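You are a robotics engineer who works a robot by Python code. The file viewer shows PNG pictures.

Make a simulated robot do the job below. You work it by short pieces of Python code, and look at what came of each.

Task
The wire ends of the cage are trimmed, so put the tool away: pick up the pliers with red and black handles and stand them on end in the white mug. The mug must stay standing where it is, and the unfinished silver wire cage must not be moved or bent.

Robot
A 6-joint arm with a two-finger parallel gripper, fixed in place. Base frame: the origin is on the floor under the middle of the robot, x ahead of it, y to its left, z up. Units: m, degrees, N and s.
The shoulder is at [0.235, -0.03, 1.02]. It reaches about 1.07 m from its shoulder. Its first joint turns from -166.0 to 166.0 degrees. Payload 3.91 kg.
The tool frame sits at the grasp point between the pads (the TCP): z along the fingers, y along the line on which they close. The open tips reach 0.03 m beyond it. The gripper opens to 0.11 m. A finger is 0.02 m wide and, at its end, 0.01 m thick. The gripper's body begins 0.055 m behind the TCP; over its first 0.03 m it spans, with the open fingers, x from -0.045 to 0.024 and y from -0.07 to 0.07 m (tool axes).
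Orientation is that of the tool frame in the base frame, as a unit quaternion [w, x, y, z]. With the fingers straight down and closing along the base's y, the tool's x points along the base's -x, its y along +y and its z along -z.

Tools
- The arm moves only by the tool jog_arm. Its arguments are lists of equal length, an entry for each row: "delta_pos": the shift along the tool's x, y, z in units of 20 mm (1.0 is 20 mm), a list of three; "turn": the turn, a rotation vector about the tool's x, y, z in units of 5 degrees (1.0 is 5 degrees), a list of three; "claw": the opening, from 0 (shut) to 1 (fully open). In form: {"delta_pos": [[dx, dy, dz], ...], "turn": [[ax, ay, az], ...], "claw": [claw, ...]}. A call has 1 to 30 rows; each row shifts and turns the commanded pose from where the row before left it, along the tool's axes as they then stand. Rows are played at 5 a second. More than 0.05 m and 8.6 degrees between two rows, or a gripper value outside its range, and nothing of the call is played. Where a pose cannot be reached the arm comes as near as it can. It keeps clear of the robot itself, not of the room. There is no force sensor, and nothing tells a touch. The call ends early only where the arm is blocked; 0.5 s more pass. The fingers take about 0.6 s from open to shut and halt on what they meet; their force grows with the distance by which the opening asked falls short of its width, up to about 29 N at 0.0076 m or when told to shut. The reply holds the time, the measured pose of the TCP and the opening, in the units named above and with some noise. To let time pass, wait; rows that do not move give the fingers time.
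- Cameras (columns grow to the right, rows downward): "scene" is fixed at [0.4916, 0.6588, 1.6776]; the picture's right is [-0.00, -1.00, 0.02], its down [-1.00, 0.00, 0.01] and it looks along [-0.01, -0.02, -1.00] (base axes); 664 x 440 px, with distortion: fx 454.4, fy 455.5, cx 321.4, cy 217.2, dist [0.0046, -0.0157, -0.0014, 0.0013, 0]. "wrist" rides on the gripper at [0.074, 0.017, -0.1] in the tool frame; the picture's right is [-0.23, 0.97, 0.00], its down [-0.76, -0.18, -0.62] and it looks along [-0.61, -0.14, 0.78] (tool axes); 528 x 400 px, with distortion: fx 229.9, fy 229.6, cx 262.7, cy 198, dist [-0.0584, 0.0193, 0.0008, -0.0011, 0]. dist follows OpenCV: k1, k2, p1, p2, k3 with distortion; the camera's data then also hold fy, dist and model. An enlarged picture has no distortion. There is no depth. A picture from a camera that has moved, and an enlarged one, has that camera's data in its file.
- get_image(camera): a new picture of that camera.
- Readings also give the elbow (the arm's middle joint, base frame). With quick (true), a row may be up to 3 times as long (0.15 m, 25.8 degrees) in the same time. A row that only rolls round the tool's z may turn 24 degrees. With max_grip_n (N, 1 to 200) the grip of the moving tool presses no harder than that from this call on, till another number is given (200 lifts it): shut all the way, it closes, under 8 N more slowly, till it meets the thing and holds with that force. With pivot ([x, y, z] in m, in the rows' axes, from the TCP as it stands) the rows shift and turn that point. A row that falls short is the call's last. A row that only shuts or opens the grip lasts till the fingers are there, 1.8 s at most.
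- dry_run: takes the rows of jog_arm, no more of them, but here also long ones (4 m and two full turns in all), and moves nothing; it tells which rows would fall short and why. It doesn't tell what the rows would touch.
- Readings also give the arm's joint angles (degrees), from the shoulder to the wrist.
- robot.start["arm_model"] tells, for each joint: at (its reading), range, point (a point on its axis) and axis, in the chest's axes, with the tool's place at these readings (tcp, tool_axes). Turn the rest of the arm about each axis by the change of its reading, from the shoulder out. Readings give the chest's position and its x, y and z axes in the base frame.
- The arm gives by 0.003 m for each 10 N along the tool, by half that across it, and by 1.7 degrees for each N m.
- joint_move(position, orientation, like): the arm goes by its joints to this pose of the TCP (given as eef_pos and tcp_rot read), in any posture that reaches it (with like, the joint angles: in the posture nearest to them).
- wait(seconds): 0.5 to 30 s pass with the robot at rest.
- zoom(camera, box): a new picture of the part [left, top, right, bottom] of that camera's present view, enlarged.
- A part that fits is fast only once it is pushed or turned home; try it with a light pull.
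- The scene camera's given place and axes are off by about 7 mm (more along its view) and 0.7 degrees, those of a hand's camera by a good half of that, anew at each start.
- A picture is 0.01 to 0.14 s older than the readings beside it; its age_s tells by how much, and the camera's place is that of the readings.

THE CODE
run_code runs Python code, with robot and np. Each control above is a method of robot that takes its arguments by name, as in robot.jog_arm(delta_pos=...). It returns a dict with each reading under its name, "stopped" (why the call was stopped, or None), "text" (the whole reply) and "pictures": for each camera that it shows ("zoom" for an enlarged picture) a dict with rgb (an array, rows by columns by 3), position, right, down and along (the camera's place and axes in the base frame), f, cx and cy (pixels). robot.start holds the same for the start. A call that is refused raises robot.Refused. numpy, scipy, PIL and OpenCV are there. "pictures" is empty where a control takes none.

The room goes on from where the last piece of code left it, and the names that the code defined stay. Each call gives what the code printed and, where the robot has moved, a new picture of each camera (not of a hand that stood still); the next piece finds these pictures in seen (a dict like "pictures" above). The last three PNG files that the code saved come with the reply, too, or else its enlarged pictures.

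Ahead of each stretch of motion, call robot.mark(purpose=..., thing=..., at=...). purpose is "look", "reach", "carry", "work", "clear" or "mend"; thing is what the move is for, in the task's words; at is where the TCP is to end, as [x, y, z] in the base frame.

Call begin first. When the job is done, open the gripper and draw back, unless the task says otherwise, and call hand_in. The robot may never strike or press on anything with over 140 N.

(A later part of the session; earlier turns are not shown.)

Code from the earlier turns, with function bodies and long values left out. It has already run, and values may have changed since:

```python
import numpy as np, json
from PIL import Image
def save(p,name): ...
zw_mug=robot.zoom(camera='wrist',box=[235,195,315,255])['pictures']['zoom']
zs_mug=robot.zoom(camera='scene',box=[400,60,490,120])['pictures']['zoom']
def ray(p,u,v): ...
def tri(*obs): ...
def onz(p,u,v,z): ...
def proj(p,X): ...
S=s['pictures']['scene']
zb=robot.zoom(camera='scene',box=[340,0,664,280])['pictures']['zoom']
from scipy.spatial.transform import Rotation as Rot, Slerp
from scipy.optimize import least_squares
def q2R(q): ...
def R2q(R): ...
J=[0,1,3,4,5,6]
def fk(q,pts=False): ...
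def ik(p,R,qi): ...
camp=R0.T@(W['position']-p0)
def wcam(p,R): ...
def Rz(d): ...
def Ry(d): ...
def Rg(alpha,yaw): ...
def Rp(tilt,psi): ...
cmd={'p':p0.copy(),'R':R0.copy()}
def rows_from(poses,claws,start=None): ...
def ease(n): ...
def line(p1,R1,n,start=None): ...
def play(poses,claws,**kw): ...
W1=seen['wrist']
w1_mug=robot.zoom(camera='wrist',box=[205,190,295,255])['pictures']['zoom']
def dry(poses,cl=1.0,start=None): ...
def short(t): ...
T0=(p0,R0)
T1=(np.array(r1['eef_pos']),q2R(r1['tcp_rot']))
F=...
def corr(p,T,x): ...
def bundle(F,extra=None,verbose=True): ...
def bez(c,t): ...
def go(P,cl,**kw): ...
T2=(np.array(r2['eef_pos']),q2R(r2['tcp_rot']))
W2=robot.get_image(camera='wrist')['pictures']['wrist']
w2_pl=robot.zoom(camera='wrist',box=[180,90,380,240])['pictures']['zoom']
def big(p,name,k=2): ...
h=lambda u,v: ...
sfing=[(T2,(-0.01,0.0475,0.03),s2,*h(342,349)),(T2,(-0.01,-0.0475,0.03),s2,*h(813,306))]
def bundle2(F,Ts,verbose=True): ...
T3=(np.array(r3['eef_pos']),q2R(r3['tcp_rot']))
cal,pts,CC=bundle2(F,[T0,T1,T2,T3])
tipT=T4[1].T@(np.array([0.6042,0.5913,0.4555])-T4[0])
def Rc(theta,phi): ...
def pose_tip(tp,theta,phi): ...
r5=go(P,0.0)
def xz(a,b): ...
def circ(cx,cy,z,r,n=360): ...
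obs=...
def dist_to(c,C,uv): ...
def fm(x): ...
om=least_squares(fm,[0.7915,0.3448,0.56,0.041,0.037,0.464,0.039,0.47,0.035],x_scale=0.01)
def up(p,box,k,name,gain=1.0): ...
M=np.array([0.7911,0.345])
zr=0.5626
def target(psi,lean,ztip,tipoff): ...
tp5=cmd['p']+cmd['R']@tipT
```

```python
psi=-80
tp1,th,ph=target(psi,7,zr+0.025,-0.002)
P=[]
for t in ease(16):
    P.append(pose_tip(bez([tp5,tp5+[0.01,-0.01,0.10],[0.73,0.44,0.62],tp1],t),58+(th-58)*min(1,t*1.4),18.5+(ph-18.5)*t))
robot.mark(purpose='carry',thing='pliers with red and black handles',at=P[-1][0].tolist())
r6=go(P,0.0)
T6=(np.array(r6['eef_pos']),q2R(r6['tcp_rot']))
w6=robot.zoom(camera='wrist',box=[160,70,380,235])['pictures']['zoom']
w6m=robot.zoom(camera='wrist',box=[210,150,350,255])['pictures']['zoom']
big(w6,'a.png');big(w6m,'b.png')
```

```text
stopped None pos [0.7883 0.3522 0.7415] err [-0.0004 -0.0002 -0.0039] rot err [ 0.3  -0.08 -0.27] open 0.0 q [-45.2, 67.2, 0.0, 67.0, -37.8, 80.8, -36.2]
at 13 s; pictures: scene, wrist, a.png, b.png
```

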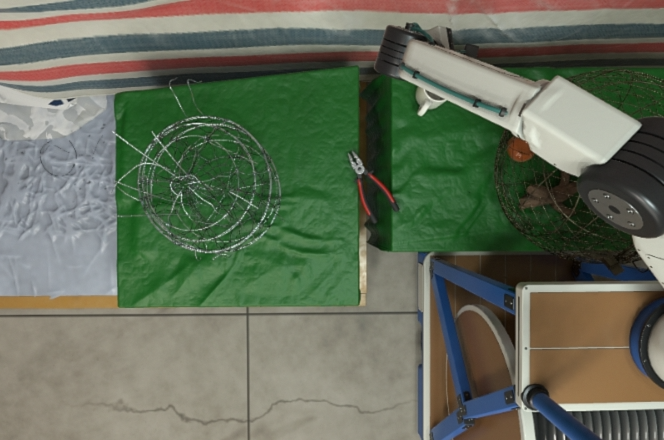

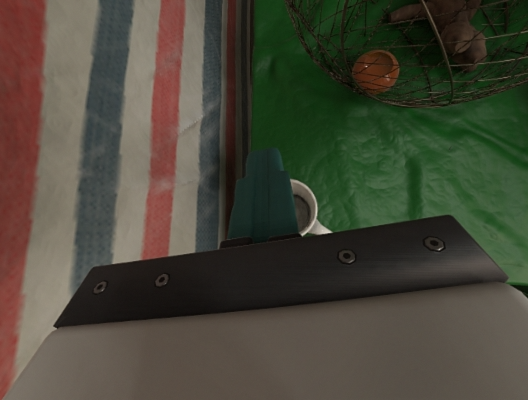

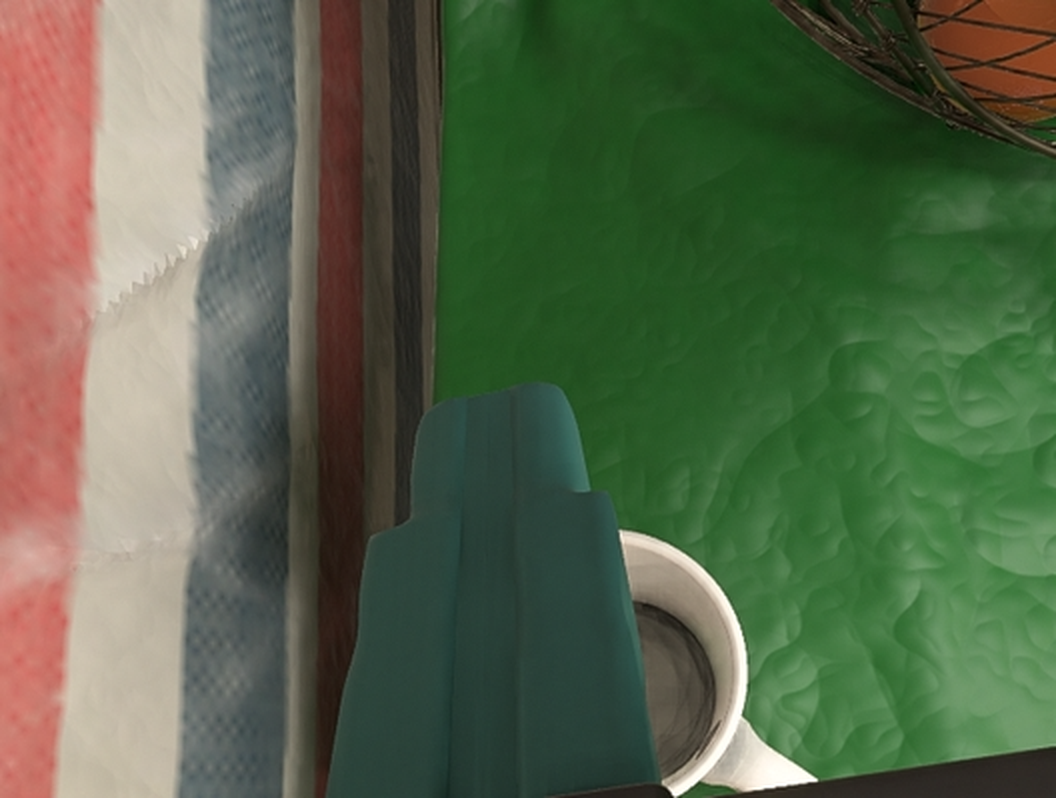

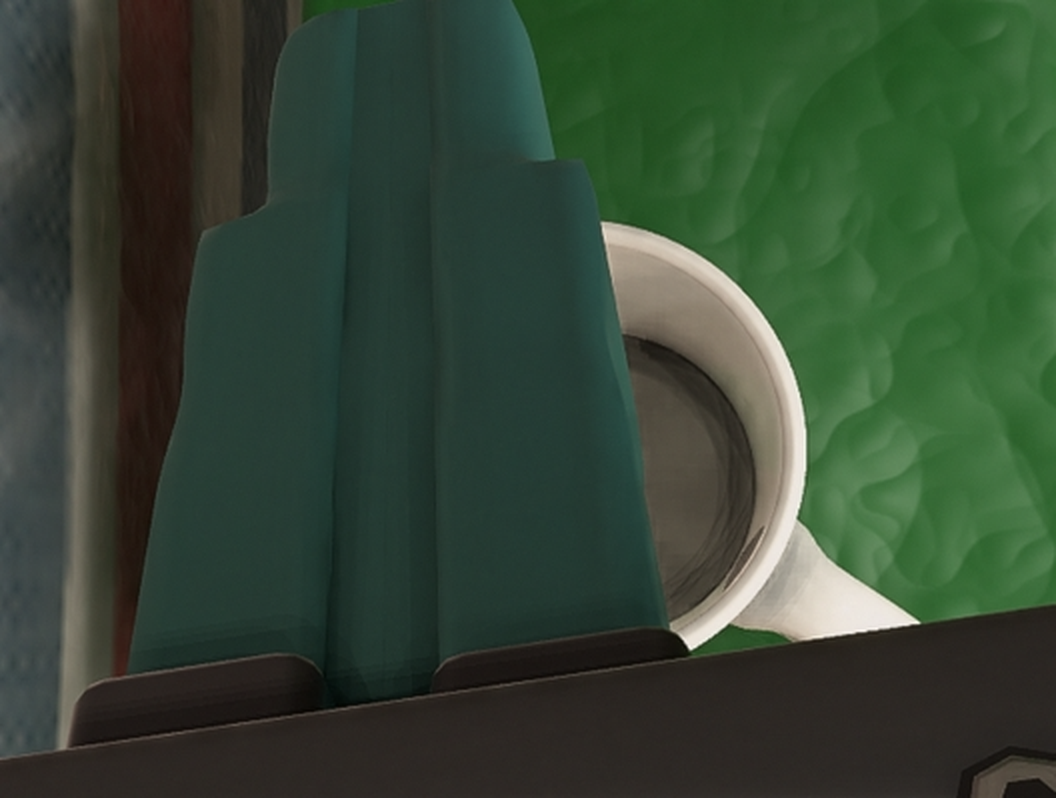

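```python
S7=robot.get_image(camera='scene')['pictures']['scene']
s7=robot.zoom(camera='scene',box=[320,140,430,235])['pictures']['zoom']
big(s7,'a.png');save(S7,'b.png')
```

```text
at 13 s; pictures: a.png, b.png
```

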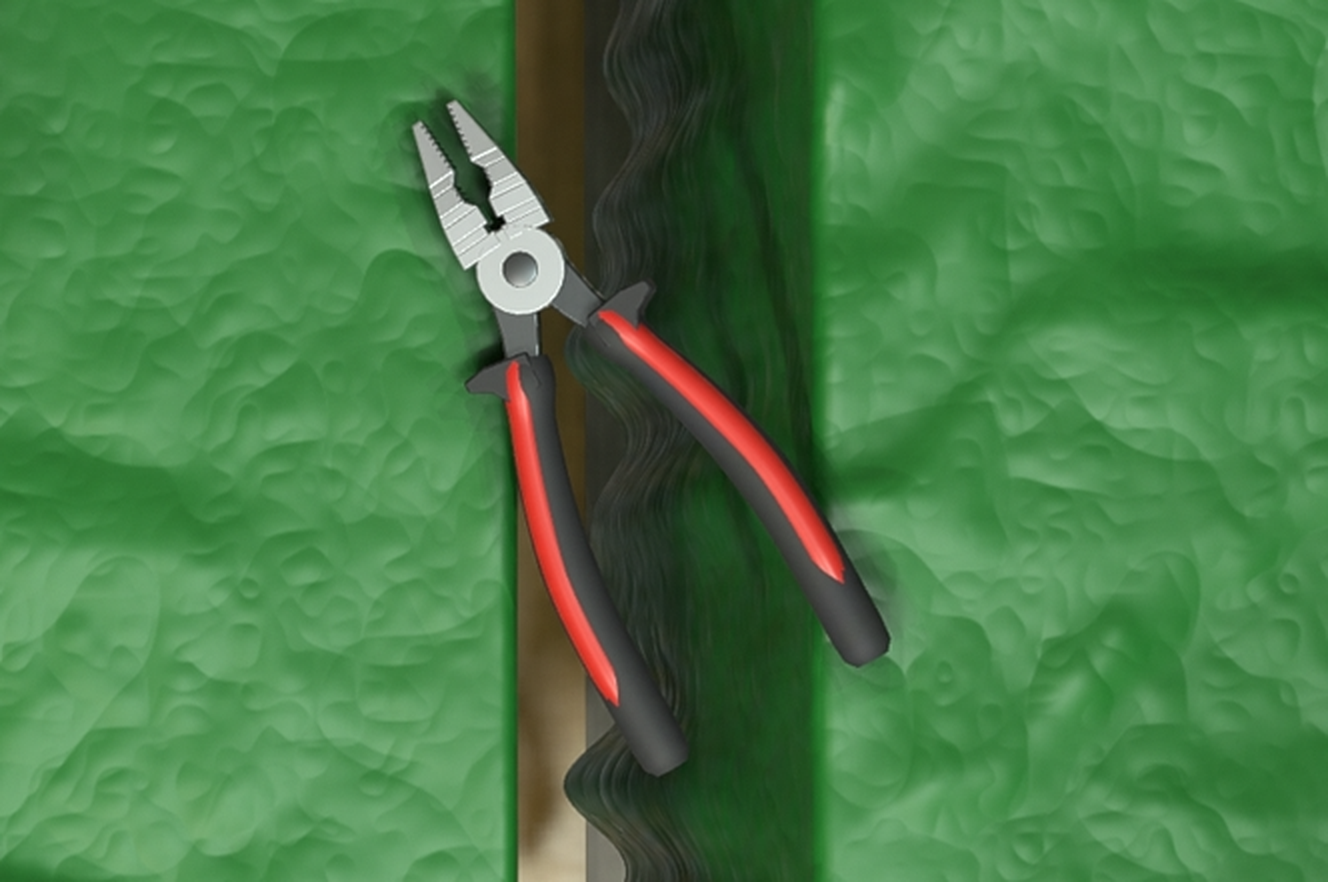

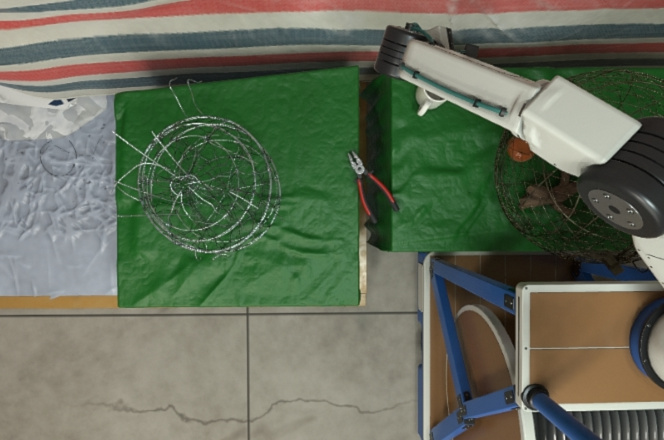

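```python
c7=CC(s7,None)
zA,zB=0.448,0.464
print('edge A',onz(c7,*h(515,200),zA),onz(c7,*h(517,800),zA),'edge B',onz(c7,*h(817,100),zB),onz(c7,*h(817,800),zB))
a1=onz(c7,*h(418,124),zA+.003);a2=onz(c7,*h(470,385),zA+.007);a3=onz(c7,*h(822,585),zB+.0075)
n=np.cross(a2-a1,a3-a1);n/=np.linalg.norm(n);n*=np.sign(n[2]);print('normal',n)
def onpl(c,u,v,P0,n,off=0):
    o_,d_=ray(c,u,v);return o_+d_*((P0+off*n-o_)@n)/(d_@n)
piv=onpl(c7,*h(519.5,269),a1,n,0.005)-0.005*n
capL=onpl(c7,*h(670,768),a1,n);capR=onpl(c7,*h(872,658),a1,n)
ax2=piv-(capL+capR)/2;ax2/=np.linalg.norm(ax2);lat2=np.cross(n,ax2)
print('pivot',piv,'caps',capL,capR,np.linalg.norm(capL-piv),np.linalg.norm(capR-piv),'was',np.linalg.norm(pts['Lcap']-pts['pivot']))
print('axis',ax2,'lat',lat2,'heading',np.degrees(np.arctan2(ax2[1],ax2[0])),'spread',np.linalg.norm(capL-capR),'was',np.linalg.norm(pts['Lcap']-pts['Rcap']))
half=np.arcsin(np.linalg.norm(capL-capR)/2/0.1485)-np.arcsin(0.0211/0.1485);print('half open',np.degrees(half))
prof=np.array([[.085,.0215],[.09,.0223],[.095,.0239],[.1,.0253],[.105,.0267],[.11,.0281],[.115,.0291],[.12,.0302],[.125,.031],[.13,.0317],[.135,.0323],[.14,.0327],[.145,.0328],[.15,.0328],[.16,.0324],[.17,.0316],[.18,.0304],[.195,.0287]])
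for s_,w_ in prof:
    d_=s_-0.0523;dd=d_*np.cos(half)-w_*np.sin(half);ww=d_*np.sin(half)+w_*np.cos(half)
    Lp=piv-ax2*dd+lat2*ww;Rp_=piv-ax2*dd-lat2*ww
    print(s_,round(2*ww,4),Lp,Rp_,(proj(c7,Lp)*2).round(),(proj(c7,Rp_)*2).round())
```

```text
edge A [0.6184 0.5315 0.448 ] [0.4438 0.5316 0.448 ] edge B [0.6452 0.4461 0.464 ] [0.4439 0.4466 0.464 ]
normal [0.0235 0.1506 0.9883]
pivot [0.5971 0.5309 0.4564] caps [0.4534 0.4894 0.4662] [0.4848 0.4325 0.4741] 0.14987630644720867 0.15038343648482835 was 0.15042528837912209
axis [ 0.8736  0.4776 -0.0935] lat [-0.4861  0.8656 -0.1203] heading 28.664302986487332 spread 0.06542209670580221 was 0.04213857769272872
half open 4.556607609991111
0.085 0.0481 [0.5584 0.5369 0.4564] [0.5818 0.4953 0.4622] [499. 404.] [645. 321.]
0.09 0.0504 [0.5536 0.5356 0.4568] [0.5781 0.492  0.4628] [504. 421.] [657. 334.]
0.095 0.0544 [0.5483 0.535  0.457 ] [0.5748 0.4879 0.4635] [506. 439.] [672. 345.]
0.1 0.058 [0.5432 0.5343 0.4572] [0.5714 0.484  0.4642] [509. 457.] [686. 357.]
0.105 0.0616 [0.5381 0.5335 0.4574] [0.568  0.4802 0.4649] [512. 475.] [699. 369.]
0.11 0.0652 [0.533  0.5327 0.4577] [0.5646 0.4763 0.4655] [515. 492.] [713. 380.]
0.115 0.068 [0.528  0.5316 0.458 ] [0.561  0.4727 0.4662] [519. 509.] [726. 393.]
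0.12 0.071 [0.523  0.5305 0.4583] [0.5575 0.4691 0.4668] [523. 527.] [739. 405.]
0.125 0.0734 [0.5181 0.5292 0.4586] [0.5538 0.4657 0.4674] [527. 544.] [751. 418.]
0.13 0.0755 [0.5133 0.5278 0.4589] [0.55   0.4624 0.468 ] [532. 560.] [763. 431.]
0.135 0.0775 [0.5085 0.5263 0.4592] [0.5462 0.4592 0.4686] [538. 577.] [774. 444.]
0.14 0.0791 [0.5038 0.5246 0.4596] [0.5422 0.4561 0.4691] [544. 593.] [785. 457.]
0.145 0.0801 [0.4992 0.5227 0.46  ] [0.5381 0.4533 0.4697] [551. 609.] [796. 472.]
0.15 0.0809 [0.4946 0.5206 0.4604] [0.534  0.4506 0.4702] [558. 625.] [805. 486.]
0.16 0.0817 [0.4857 0.5162 0.4613] [0.5254 0.4455 0.4712] [574. 656.] [824. 516.]
0.17 0.0817 [0.4769 0.5114 0.4623] [0.5167 0.4407 0.4721] [591. 686.] [841. 546.]
0.18 0.0809 [0.4683 0.5063 0.4633] [0.5077 0.4362 0.473 ] [609. 716.] [857. 577.]
0.195 0.0799 [0.4554 0.4986 0.4647] [0.4942 0.4295 0.4743] [637. 761.] [882. 624.]
at 13 s; pictures: none, as the robot has not moved
```

```python
def grasp_pose(piv,ax2,n,alpha=28,sK=0.123,D=0.008,latoff=0.0):
    lat=np.cross(n,ax2);a=np.radians(alpha)
    z=np.sin(a)*ax2-np.cos(a)*n;x=np.cross(lat,z);R=np.c_[x,lat,z]
    K=piv-ax2*(sK-0.0523-0.0015)-n*D+lat*latoff
    return K-0.01*x-0.03*z,R
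gB,RB=grasp_pose(piv,ax2,n);print(gB,RB)
preB=gB-0.055*RB[:,2]
sl=Slerp([0,1],Rot.from_matrix([cmd['R'],RB]))
print(np.degrees(Rot.from_matrix(RB@cmd['R'].T).magnitude()))
ts=ease(19)
P=[(bez([cmd['p'],[0.68,0.44,0.75],preB-0.12*RB[:,2]+[0.06,0,0],preB],t),sl(min(t*1.03,1)).as_matrix()) for t in ts]
print(dry(P+[(gB,RB)],0.8))
q=np.array(r6['joint angles'])[J];Q=[]
for p,R in P+[(gB,RB)]: q,e=ik(p,R,q);Q.append(q);print(p,q.round(),(p+R@camp))
```

```text
[0.5326 0.4988 0.4863] [[-0.7824 -0.4861  0.3894]
 [-0.4924  0.8656  0.0912]
 [-0.3814 -0.1203 -0.9165]]
93.57644391772425
every row is in reach
[0.7787 0.3602 0.7455] [-46.  66.  68. -36.  80. -34.] [0.7557 0.3815 0.867 ]
[0.7659 0.3697 0.7448] [-47.  65.  70. -34.  78. -31.] [0.7406 0.3866 0.8666]
[0.7506 0.3802 0.743 ] [-48.  64.  72. -32.  76. -27.] [0.7222 0.3922 0.8647]
[0.7329 0.3916 0.7395] [-49.  62.  74. -30.  73. -22.] [0.7009 0.398  0.8607]
[0.7132 0.4033 0.7341] [-50.  61.  77. -28.  69. -17.] [0.677  0.404  0.8543]
[0.692  0.415  0.7267] [-52.  60.  80. -26.  65. -11.] [0.6509 0.4099 0.8452]
[0.6698 0.4263 0.717 ] [-53.  59.  83. -24.  60.  -5.] [0.6234 0.4157 0.8331]
[0.6473 0.4372 0.7052] [-55.  58.  86. -23.  55.   1.] [0.595  0.4212 0.8183]
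[0.625  0.4472 0.6915] [-56.  57.  89. -23.  49.   8.] [0.5667 0.4266 0.8007]
[0.6036 0.4563 0.6762] [-58.  57.  92. -23.  43.  16.] [0.539  0.4316 0.7809]
[0.5838 0.4643 0.6595] [-60.  57.  95. -25.  37.  25.] [0.513  0.4365 0.7593]
[0.5661 0.4713 0.642 ] [-61.  58.  97. -29.  31.  35.] [0.4891 0.4411 0.7365]
[0.5507 0.4772 0.6241] [-63.  59.  99. -36.  26.  48.] [0.468  0.4455 0.7131]
[0.538  0.482  0.6064] [-65.  61. 100. -45.  22.  64.] [0.45   0.4496 0.6898]
[0.5281 0.4859 0.5894] [-66.  62. 101. -58.  19.  82.] [0.4353 0.4535 0.6674]
[0.5208 0.4889 0.5734] [-67.  64. 101. -73.  18. 101.] [0.4238 0.457  0.6464]
[0.5158 0.4911 0.5591] [-68.  66. 101. -86.  18. 118.] [0.4153 0.46   0.6275]
[0.5128 0.4927 0.5467] [-69.  67. 101. -96.  19. 132.] [0.4094 0.4627 0.6112]
[0.5112 0.4938 0.5367] [-69.  69. 100. -97.  19. 133.] [0.4077 0.4638 0.6011]
[0.5326 0.4988 0.4863] [-67.  76.  93. -98.  19. 132.] [0.4291 0.4688 0.5507]
at 13 s; pictures: scene, wrist
```

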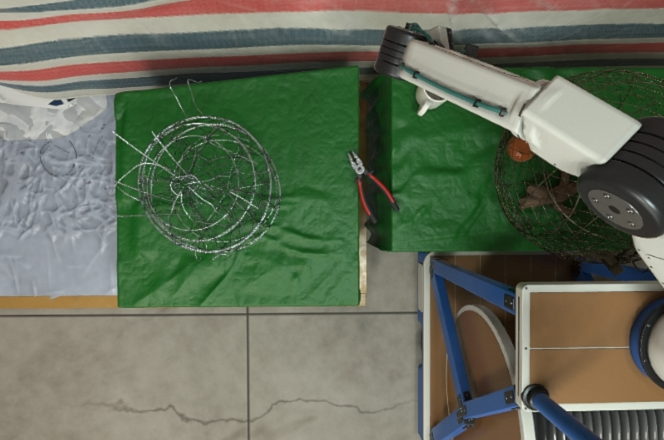

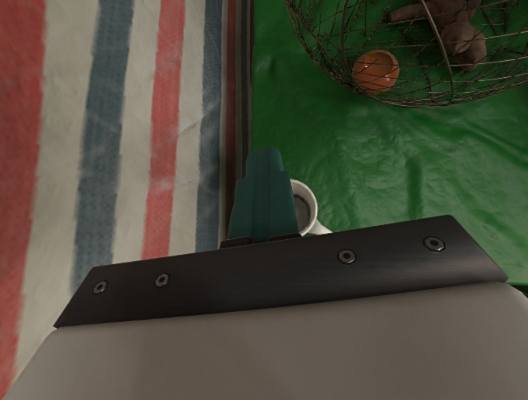

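```python
robot.mark(purpose='mend',thing='pliers with red and black handles',at=gB.tolist())
cl=[min(0.79,0.1*(i+1)) for i in range(len(P))]
r8=go(P,cl)
T8=(np.array(r8['eef_pos']),q2R(r8['tcp_rot']))
W8=robot.get_image(camera='wrist')['pictures']['wrist']
w8=robot.zoom(camera='wrist',box=[150,20,390,200])['pictures']['zoom']
s8=robot.zoom(camera='scene',box=[320,140,430,235])['pictures']['zoom']
big(w8,'a.png');big(s8,'b.png')
```

```text
stopped None pos [0.5123 0.4949 0.5354] err [ 0.0011  0.0011 -0.0013] rot err [0.02 0.15 0.11] open 0.0873 q [-68.6, 68.8, 0.0, 99.7, -97.1, 19.3, 133.1]
at 17 s; pictures: scene, wrist, a.png, b.png
```

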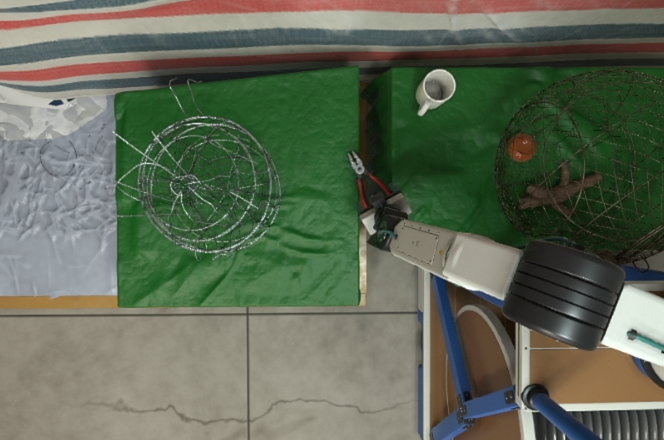

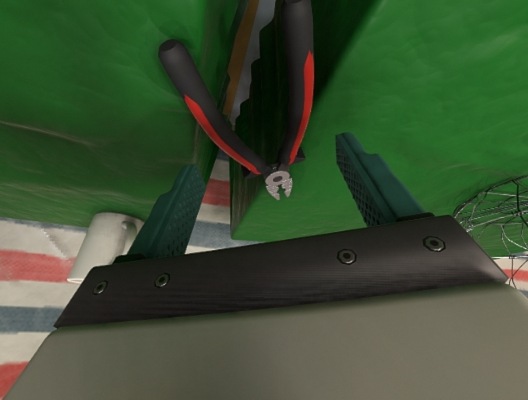

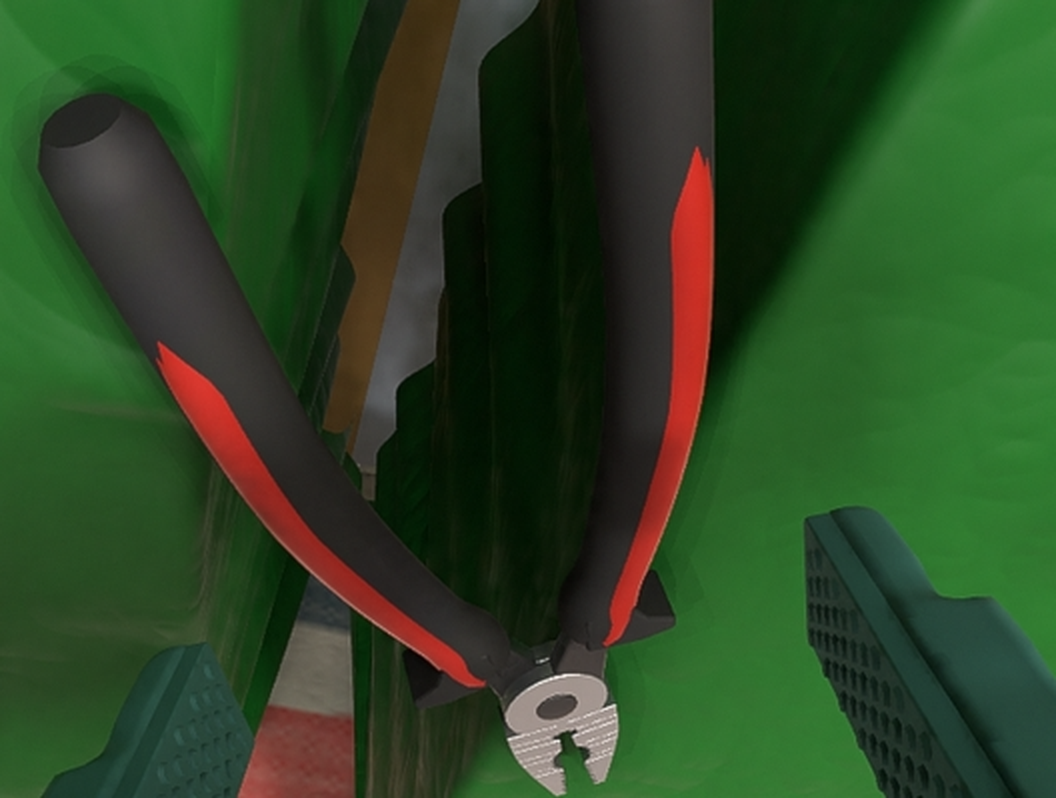

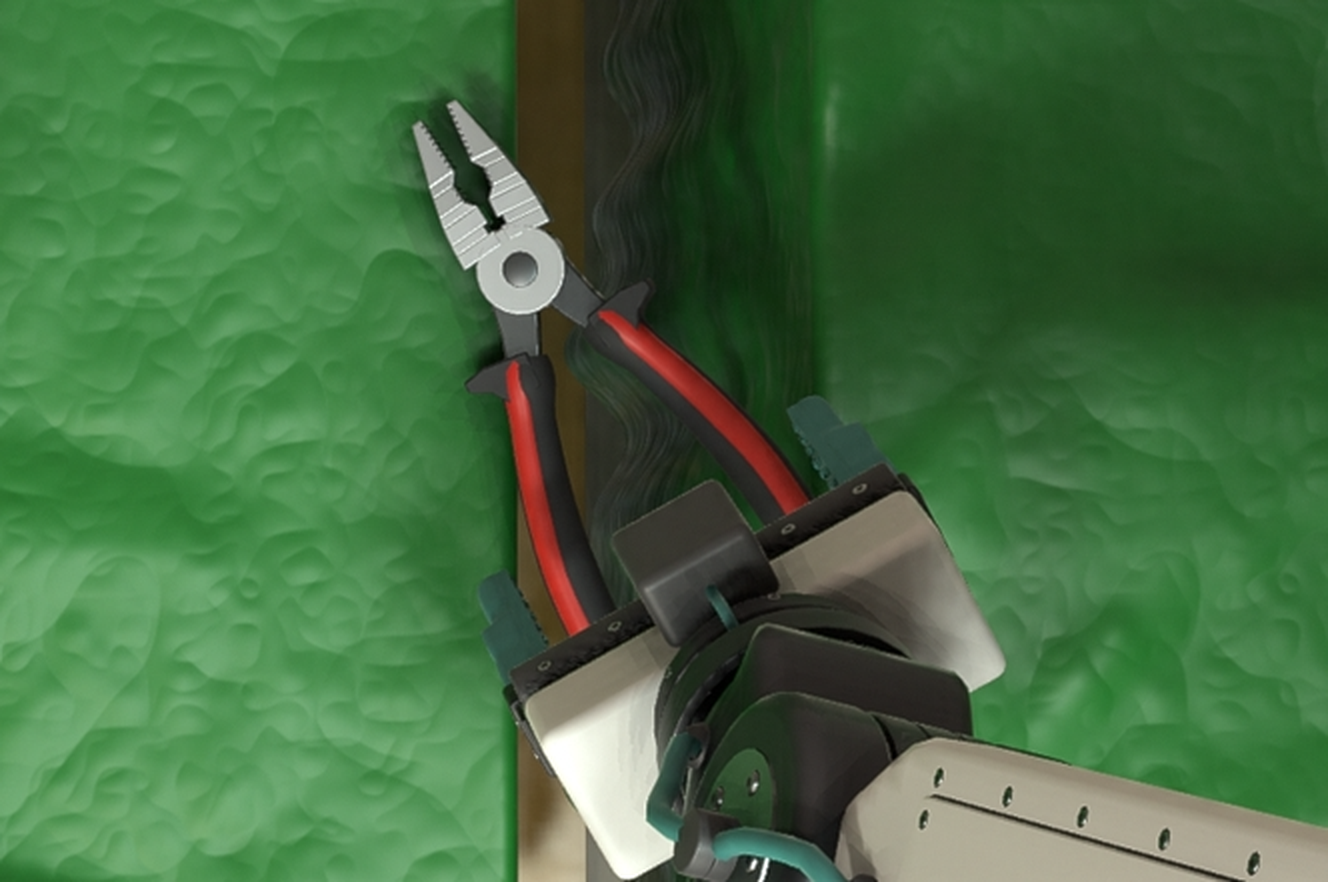

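```python
F2=dict(F)
F2['n_Lred_end']=[(s7,None,*h(616,704)),(w8,T8,*h(702,152))]
F2['n_Rred_end']=[(s7,None,*h(843,578)),(w8,T8,*h(158,347))]
F2['n_Lred_st']=[(s7,None,*h(514,362)),(w8,T8,*h(606,645))]
F2['n_Rred_st']=[(s7,None,*h(600,313)),(w8,T8,*h(486,685))]
F2['n_pivot']=[(s7,None,*h(519.5,269)),(w8,T8,*h(557,707))]
F2['n_Rcap']=[(s7,None,*h(872,658)),(w8,T8,*h(82,122))]
F2['n_Lguard']=[(s7,None,*h(468,387)),(w8,T8,*h(675,622))]
F2['n_Rguard']=[(s7,None,*h(653,286)),(w8,T8,*h(417,706))]
F2['n_tipL']=[(s7,None,*h(417,123)),(w8,T8,*h(599,783))]
F2['n_tipR']=[(s7,None,*h(452,102)),(w8,T8,*h(561,795))]
sfing+= [(T8,(-0.01,0.0435,0.03),s8,*h(507,572)),(T8,(-0.01,-0.0435,0.03),s8,*h(788,408))]
cal,pts2,CC=bundle2(F2,[T0,T1,T2,T3,T8])
A=np.array([pts2['n_'+k] for k in('Lred_end','Rred_end','Lred_st','Rred_st','Lguard','Rguard')])
c0=A.mean(0);nn=np.linalg.svd(A-c0)[2][2];nn*=np.sign(nn[2]);print('normal',nn,(A-c0)@nn,(pts2['n_pivot']-c0)@nn,(pts2['n_Rcap']-c0)@nn)
axn=pts2['n_pivot']-(pts2['n_Lred_end']+pts2['n_Rred_end'])/2;axn-=nn*(axn@nn);axn/=np.linalg.norm(axn)
pivn=pts2['n_pivot']-nn*((pts2['n_pivot']-c0)@nn+0.0072);print(pivn,axn,'old',piv,ax2)
gC,RC=grasp_pose(pivn,axn,nn);print(gC,gB,np.degrees(Rot.from_matrix(RC@RB.T).as_rotvec()))
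for y in(0.0435,0.0535,-0.0435,-0.0535):
    print(y,gC+RC@np.array([0.01,y,0.03]),gC+RC@np.array([-0.01,y,0.03]),gC+RC@np.array([0.01,y,0.02]))
```

```text
cost 16.044027637146126 n 206 max 1.7253914367583516
scene [-0.001   0.0005 -0.0012] [ 0.1372  0.3699 -0.3038] wrist [ 0.0008 -0.0011  0.0048] [ 0.3742 -0.2895  0.0439]
Lred_end [0.4248 0.6051 0.463 ] +- [0.0009 0.0007 0.0016]
Rred_end [0.4288 0.5508 0.4634] +- [0.0009 0.0007 0.0015]
Lred_st [0.5275 0.5983 0.463 ] +- [0.001  0.0009 0.0017]
Rred_st [0.5292 0.5731 0.463 ] +- [0.001  0.0009 0.0017]
pivot [0.5519 0.5873 0.4607] +- [0.0011 0.0009 0.0018]
tip [0.604  0.5914 0.4584] +- [0.0012 0.001  0.0019]
mugrim [0.7911 0.3451 0.5599] +- [0.0022 0.0019 0.0031]
corner [0.864  0.445  0.4642] +- [0.0025 0.0019 0.0035]
Lcap [0.402  0.5968 0.4563] +- [0.0009 0.0008 0.0017]
Rcap [0.4058 0.555  0.4557] +- [0.0009 0.0007 0.0016]
Lguard_top [0.5255 0.6133 0.4628] +- [0.001  0.0008 0.0017]
Rguard_top [0.5299 0.5575 0.4626] +- [0.001  0.0008 0.0017]
pcorner [0.8693 0.5325 0.4493] +- [0.0022 0.0018 0.0029]
n_Lred_end [0.4715 0.5049 0.4632] +- [0.001  0.0008 0.0024]
n_Rred_end [0.5074 0.4422 0.4818] +- [0.0011 0.0009 0.0022]
n_Lred_st [0.5702 0.5337 0.4649] +- [0.0011 0.0009 0.0021]
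n_Rred_st [0.5833 0.5102 0.4725] +- [0.0012 0.0009 0.0021]
n_pivot [0.5967 0.5321 0.4655] +- [0.0012 0.001  0.0021]
n_Rcap [0.4846 0.4327 0.4754] +- [0.0011 0.001  0.0025]
n_Lguard [0.5631 0.5469 0.4604] +- [0.0011 0.0009 0.0021]
n_Rguard [0.5905 0.4963 0.4767] +- [0.0012 0.001  0.0021]
n_tipL [0.6392 0.5609 0.4598] +- [0.0013 0.0011 0.0022]
n_tipR [0.6448 0.5511 0.4628] +- [0.0013 0.0011 0.0022]
normal [-0.0928  0.2453  0.965 ] [ 0.0004 -0.0004 -0.0001  0.0003 -0.0005  0.0003] -0.002368342440557038 -0.006770427691988308
[0.5972 0.5309 0.4608] [ 0.8748  0.483  -0.0387] old [0.5971 0.5309 0.4564] [ 0.8736  0.4776 -0.0935]
[0.5299 0.5006 0.4861] [0.5326 0.4988 0.4863] [-5.5712 -6.6491  0.773 ]
0.0435 [0.5167 0.5321 0.4445] [0.5313 0.5429 0.4529] [0.5117 0.532  0.4532]
0.0535 [0.5119 0.5405 0.4419] [0.5265 0.5513 0.4503] [0.507  0.5404 0.4506]
-0.0435 [0.558  0.4589 0.4671] [0.5726 0.4698 0.4754] [0.5531 0.4588 0.4758]
-0.0535 [0.5628 0.4505 0.4696] [0.5774 0.4614 0.478 ] [0.5579 0.4504 0.4783]
at 17 s; pictures: none, as the robot has not moved
```

```python
c=CC(w8,T8)
for uv,y in((h(805,518),0.0436),(h(807,637),0.0436),(h(206,643),-0.0436),(h(252,742),-0.0436)):
    o_,d_=ray(c,*uv);ot=T8[1].T@(o_-T8[0]);dt=T8[1].T@d_;print(ot+dt*(y-ot[1])/dt[1])
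latn=np.cross(nn,axn);print('roll',np.degrees(np.arcsin(latn[2])))
ng_=Rot.from_rotvec(axn*np.radians(7)).apply(nn);latg=np.cross(ng_,axn);print('grip roll',np.degrees(np.arcsin(latg[2])))
a=np.radians(26);z=np.sin(a)*axn-np.cos(a)*ng_;x=np.cross(latg,z);RD=np.c_[x,latg,z]
Qp=pivn-axn*(0.127-0.0523-0.0025)-0.001*latg
t=(0.4507-(Qp+0.051*latg)[2])/z[2]
gD=Qp-0.01*x-(0.03-t)*z;print('t',t,gD,np.degrees(Rot.from_matrix(RD@cmd['R'].T).as_rotvec()))
for y in(0.0425,0.0525,-0.0425,-0.0525): print(y,gD+RD@np.array([0.01,y,0.03]),gD+RD@np.array([-0.01,y,0.03]))
bias=T8[0]-cmd['p'];bias[2]=0;bias*=0.5
gD=gD-bias
mid=gD-0.03*z
P=line(mid,RD,2)
P+=[(gD-z*d,RD) for d in(0.02,0.012,0.006,0.002,0.0)]
robot.mark(purpose='mend',thing='pliers with red and black handles',at=gD.tolist())
r9=go(P,0.79)
T9=(np.array(r9['eef_pos']),q2R(r9['tcp_rot']))
w9=robot.zoom(camera='wrist',box=[140,40,400,235])['pictures']['zoom']
s9=robot.zoom(camera='scene',box=[320,140,430,235])['pictures']['zoom']
big(w9,'a.png');big(s9,'b.png')
```

```text
[0.0122 0.0436 0.0306]
[-0.0076  0.0436  0.032 ]
[ 0.0125 -0.0436  0.0305]
[-0.0057 -0.0436  0.0299]
roll -15.031938600656849
grip roll -8.037397444530502
t 0.006528016950928233 [0.5325 0.4981 0.489 ] [-0.4159 -1.5602  0.0503]
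0.0425 [0.5166 0.5324 0.4519] [0.5321 0.5424 0.4599]
0.0525 [0.5118 0.5411 0.4505] [0.5272 0.551  0.4585]
-0.0425 [0.5577 0.459  0.4638] [0.5731 0.4689 0.4718]
-0.0525 [0.5626 0.4503 0.4652] [0.578  0.4603 0.4732]
stopped None pos [0.5309 0.4969 0.4883] err [-0.001  -0.0007 -0.0007] rot err [0.39 0.11 0.07] open 0.0873 q [-67.3, 75.5, 0.0, 93.4, -100.6, 20.5, 135.0]
at 19 s; pictures: scene, wrist, a.png, b.png
```

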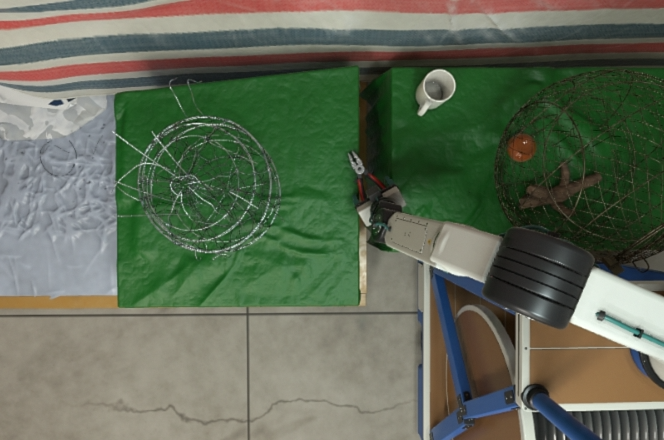

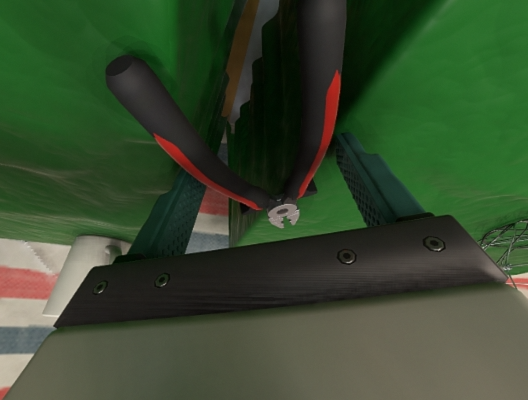

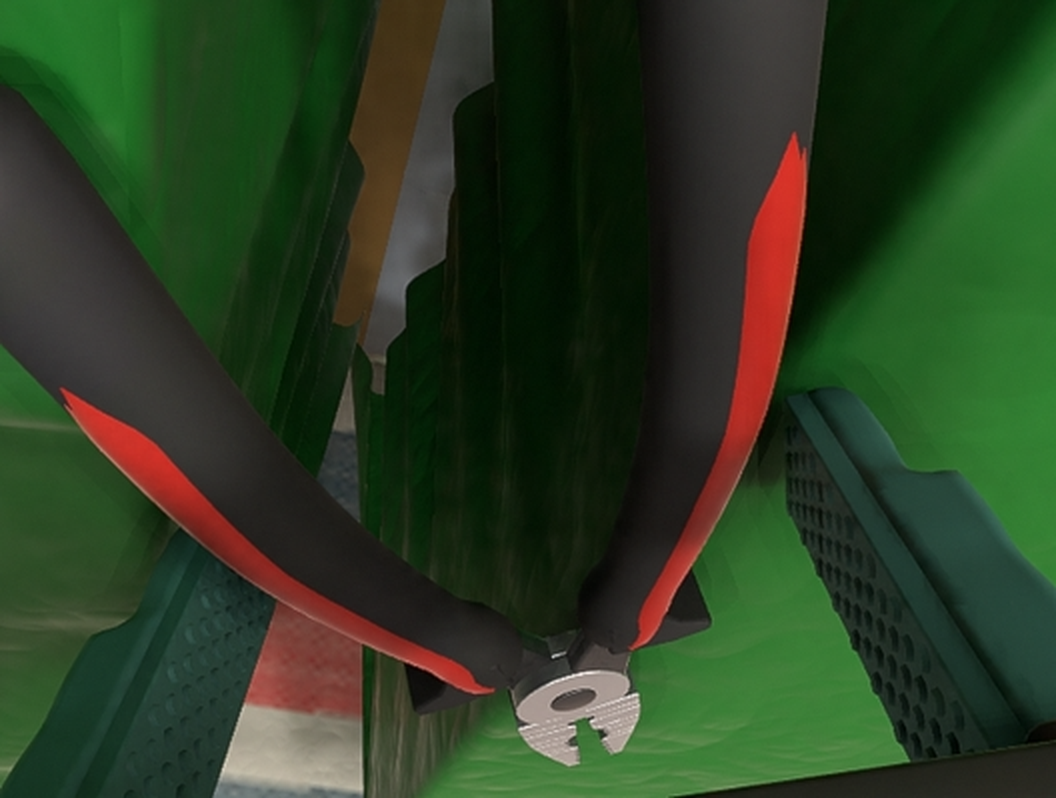

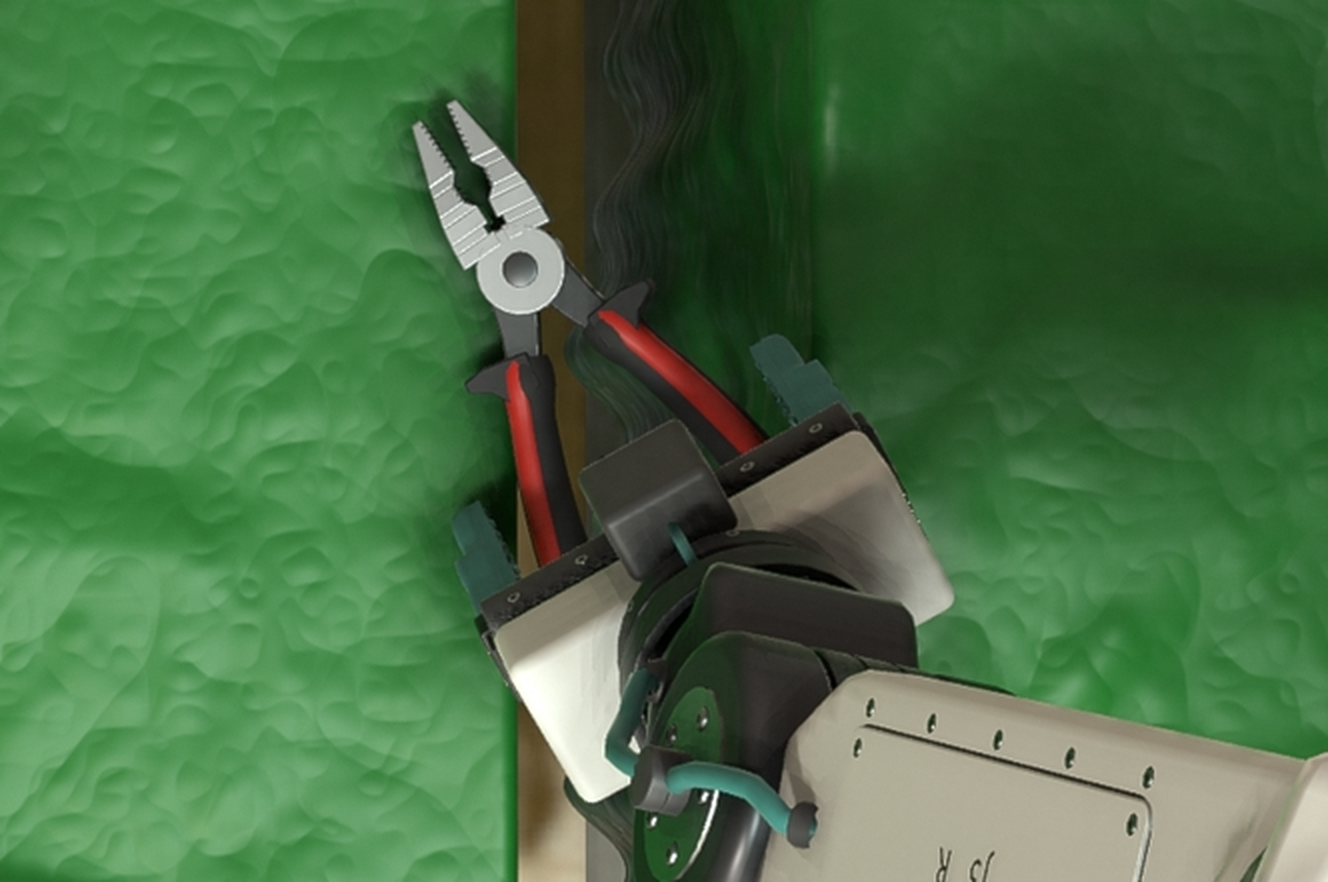

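```python
for k,uv in dict(Lred_end=(799,138),Rred_end=(61,394),Lred_st=(635,647),Rred_st=(494,691),pivot=(573,699),Lguard=(709,622),Rguard=(417,712),tipL=(617,753),tipR=(572,765)).items():
    F2['n_'+k]=F2['n_'+k][:2]+[(w9,T9,*h(*uv))]
sfing+= [(T9,(-0.01,0.0435,0.03),s9,*h(479,501)),(T9,(-0.01,-0.0435,0.03),s9,*h(750,347))]
cal,pts2,CC=bundle2(F2,[T0,T1,T2,T3,T8,T9],verbose=False)
A=np.array([pts2['n_'+k] for k in('Lred_end','Rred_end','Lred_st','Rred_st','Lguard','Rguard')]);print(A)
c0=A.mean(0);nn=np.linalg.svd(A-c0)[2][2];nn*=np.sign(nn[2])
axn=pts2['n_pivot']-(pts2['n_Lred_end']+pts2['n_Rred_end'])/2;axn-=nn*(axn@nn);axn/=np.linalg.norm(axn)
pivn=pts2['n_pivot']-nn*((pts2['n_pivot']-c0)@nn+0.0072);latn=np.cross(nn,axn);print(nn,axn,pivn,np.degrees(np.arcsin(latn[2])))
c=CC(w9,T9)
for uv,y in((h(786,397),0.0436),(h(787,509),0.0436)):
    o_,d_=ray(c,*uv);ot=T9[1].T@(o_-T9[0]);dt=T9[1].T@d_;X=ot+dt*(y-ot[1])/dt[1];print('corner',X,T9[0]+T9[1]@X)
for s_,w_ in prof[5:12]:
    d_=s_-0.0523;w_=w_-0.0075;dd=d_*np.cos(half)-w_*np.sin(half);ww=d_*np.sin(half)+w_*np.cos(half)
    Lp=pivn-axn*dd+latn*ww;Rp_=pivn-axn*dd-latn*ww
    print(s_,Lp,Rp_,'tool',T9[1].T@(Lp-T9[0]),T9[1].T@(Rp_-T9[0]))
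```

```text
[[0.4715 0.5047 0.4646]
 [0.5068 0.4425 0.4836]
 [0.5697 0.5337 0.4659]
 [0.5829 0.51   0.4737]
 [0.5629 0.5466 0.4613]
 [0.5902 0.4964 0.4776]]
[-0.0899  0.2523  0.9635] [ 0.8758  0.4807 -0.0441] [0.5968 0.5305 0.4618] -15.317534268877072
corner [0.0115 0.0436 0.028 ] [0.5125 0.5315 0.4525]
corner [-0.0087  0.0436  0.0301] [0.5289 0.5416 0.4587]
0.11 [0.5359 0.5247 0.4576] [0.5598 0.4825 0.4709] tool [-0.0053  0.0257  0.0325] [-0.0082 -0.0241  0.0264]
0.115 [0.531  0.5236 0.4574] [0.5561 0.479  0.4714] tool [-0.0009  0.0271  0.0305] [-0.0039 -0.0254  0.024 ]
0.12 [0.526  0.5225 0.4573] [0.5525 0.4754 0.472 ] tool [0.0036 0.0286 0.0285] [ 0.0004 -0.0269  0.0217]
0.125 [0.5211 0.5211 0.4572] [0.5488 0.472  0.4726] tool [0.0081 0.0298 0.0264] [ 0.0048 -0.0281  0.0194]
0.13 [0.5163 0.5196 0.4571] [0.545  0.4688 0.4731] tool [0.0126 0.0309 0.0244] [ 0.0091 -0.0291  0.017 ]
0.135 [0.5115 0.5181 0.457 ] [0.5412 0.4655 0.4736] tool [0.017  0.0319 0.0223] [ 0.0135 -0.0301  0.0147]
0.14 [0.5068 0.5164 0.457 ] [0.5372 0.4625 0.474 ] tool [0.0215 0.0327 0.0202] [ 0.0179 -0.0309  0.0124]
at 19 s; pictures: none, as the robot has not moved
```

```python
K=cmd['p']+cmd['R']@np.array([0.0115,0.0436,0.03])
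Rr=Rot.from_rotvec(axn*np.radians(4)).as_matrix()
RE=Rr@cmd['R'];hl=RE[:,1].copy();hl[2]=0;hl/=np.linalg.norm(hl)
gE=K+0.004*hl+np.array([0,0,-0.0028])-RE@np.array([0.0115,0.0436,0.03])
print(gE,gE-cmd['p'],np.degrees(np.arcsin(RE[2,1])))
for y in(0.0436,0.0536,-0.0436,-0.0536): print(y,gE+RE@np.array([0.01,y,0.03]),gE+RE@np.array([0.01,y,0.02]))
robot.mark(purpose='mend',thing='pliers with red and black handles',at=gE.tolist())
r10=go(line(gE,RE,3),0.79)
T10=(np.array(r10['eef_pos']),q2R(r10['tcp_rot']))
w10=robot.zoom(camera='wrist',box=[140,40,400,235])['pictures']['zoom']
s10=robot.zoom(camera='scene',box=[320,140,430,235])['pictures']['zoom']
big(w10,'a.png');big(s10,'b.png')
```

```text
[0.5311 0.4988 0.4834] [-0.0008  0.0012 -0.0056] -4.041370761832514
0.0436 [0.5136 0.5363 0.4489] [0.5098 0.5349 0.4581]
0.0536 [0.5088 0.545  0.4482] [0.505  0.5436 0.4574]
-0.0436 [0.5558 0.4602 0.4551] [0.552  0.4589 0.4642]
-0.0536 [0.5607 0.4515 0.4558] [0.5569 0.4501 0.4649]
stopped None pos [0.5315 0.4985 0.4845] err [ 0.0004 -0.0003  0.0011] rot err [0.08 0.38 0.13] open 0.0859 q [-66.3, 75.5, 0.0, 94.1, -110.4, 18.1, 145.4]
at 20 s; pictures: scene, wrist, a.png, b.png
```

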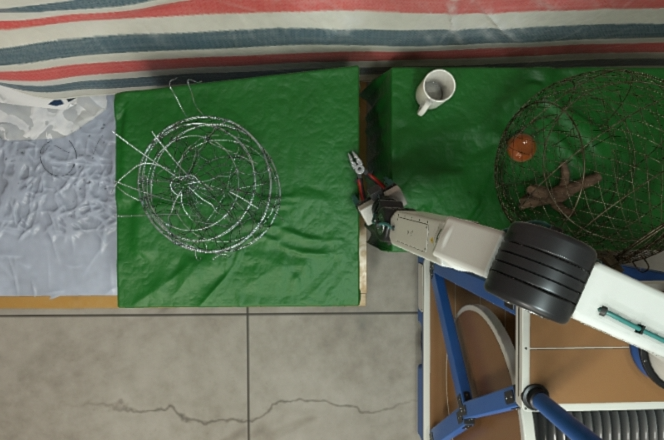

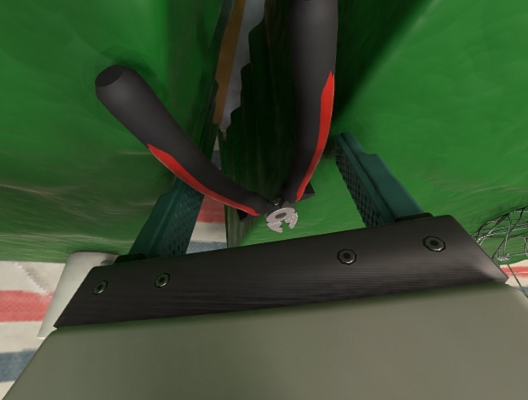

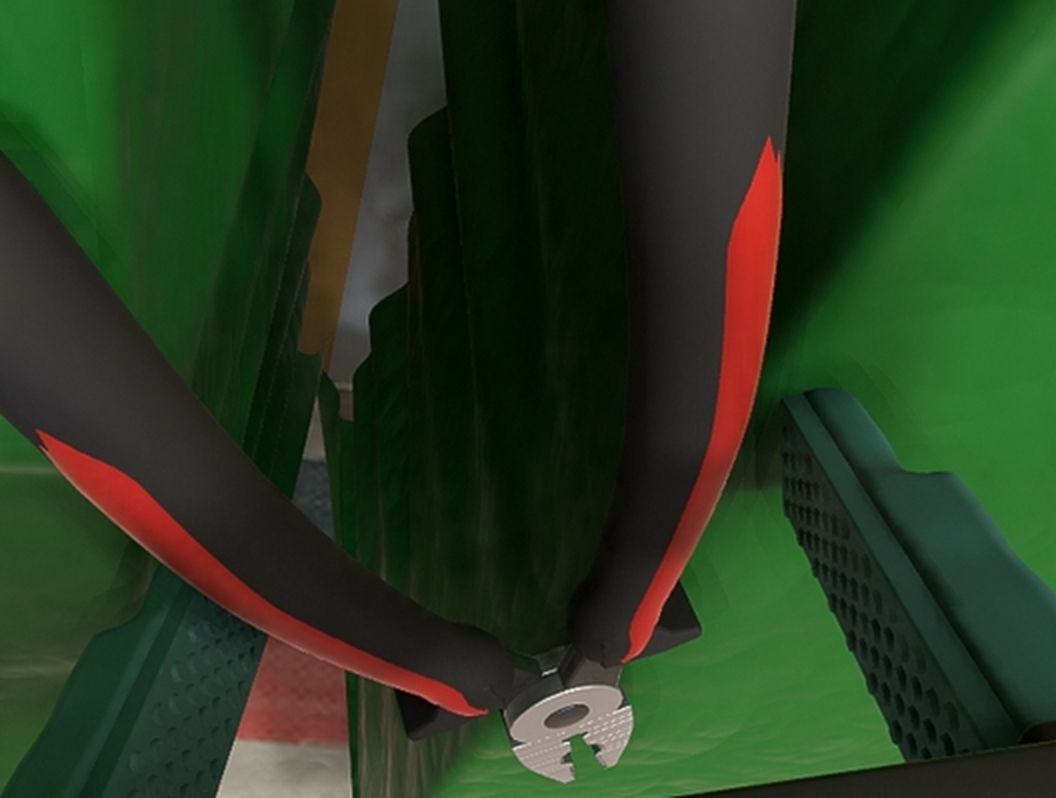

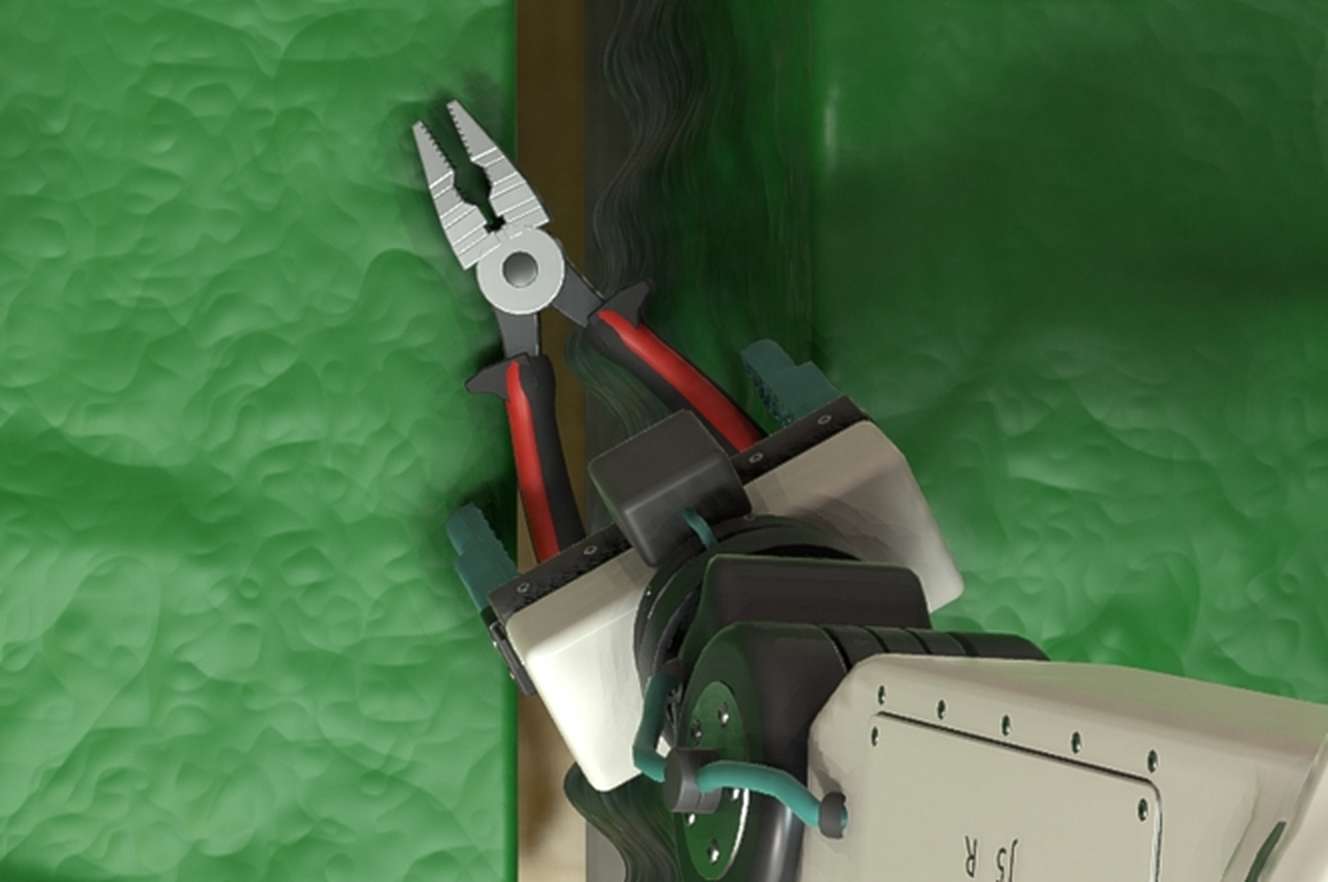

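```python
robot.mark(purpose='mend',thing='pliers with red and black handles',at=cmd['p'].tolist())
r11=go([(cmd['p'].copy(),cmd['R'].copy())],0.0)
T11=(np.array(r11['eef_pos']),q2R(r11['tcp_rot']))
w11=robot.zoom(camera='wrist',box=[140,40,400,235])['pictures']['zoom']
s11=robot.zoom(camera='scene',box=[320,140,430,235])['pictures']['zoom']
big(w11,'a.png');big(s11,'b.png')
```

```text
stopped None pos [0.5309 0.4979 0.4835] err [-0.0002 -0.0009  0.0001] rot err [ 0.36 -0.13  0.04] open 0.0618 q [-66.4, 75.6, 0.0, 94.1, -111.9, 18.6, 146.9]
at 21 s; pictures: scene, wrist, a.png, b.png
```

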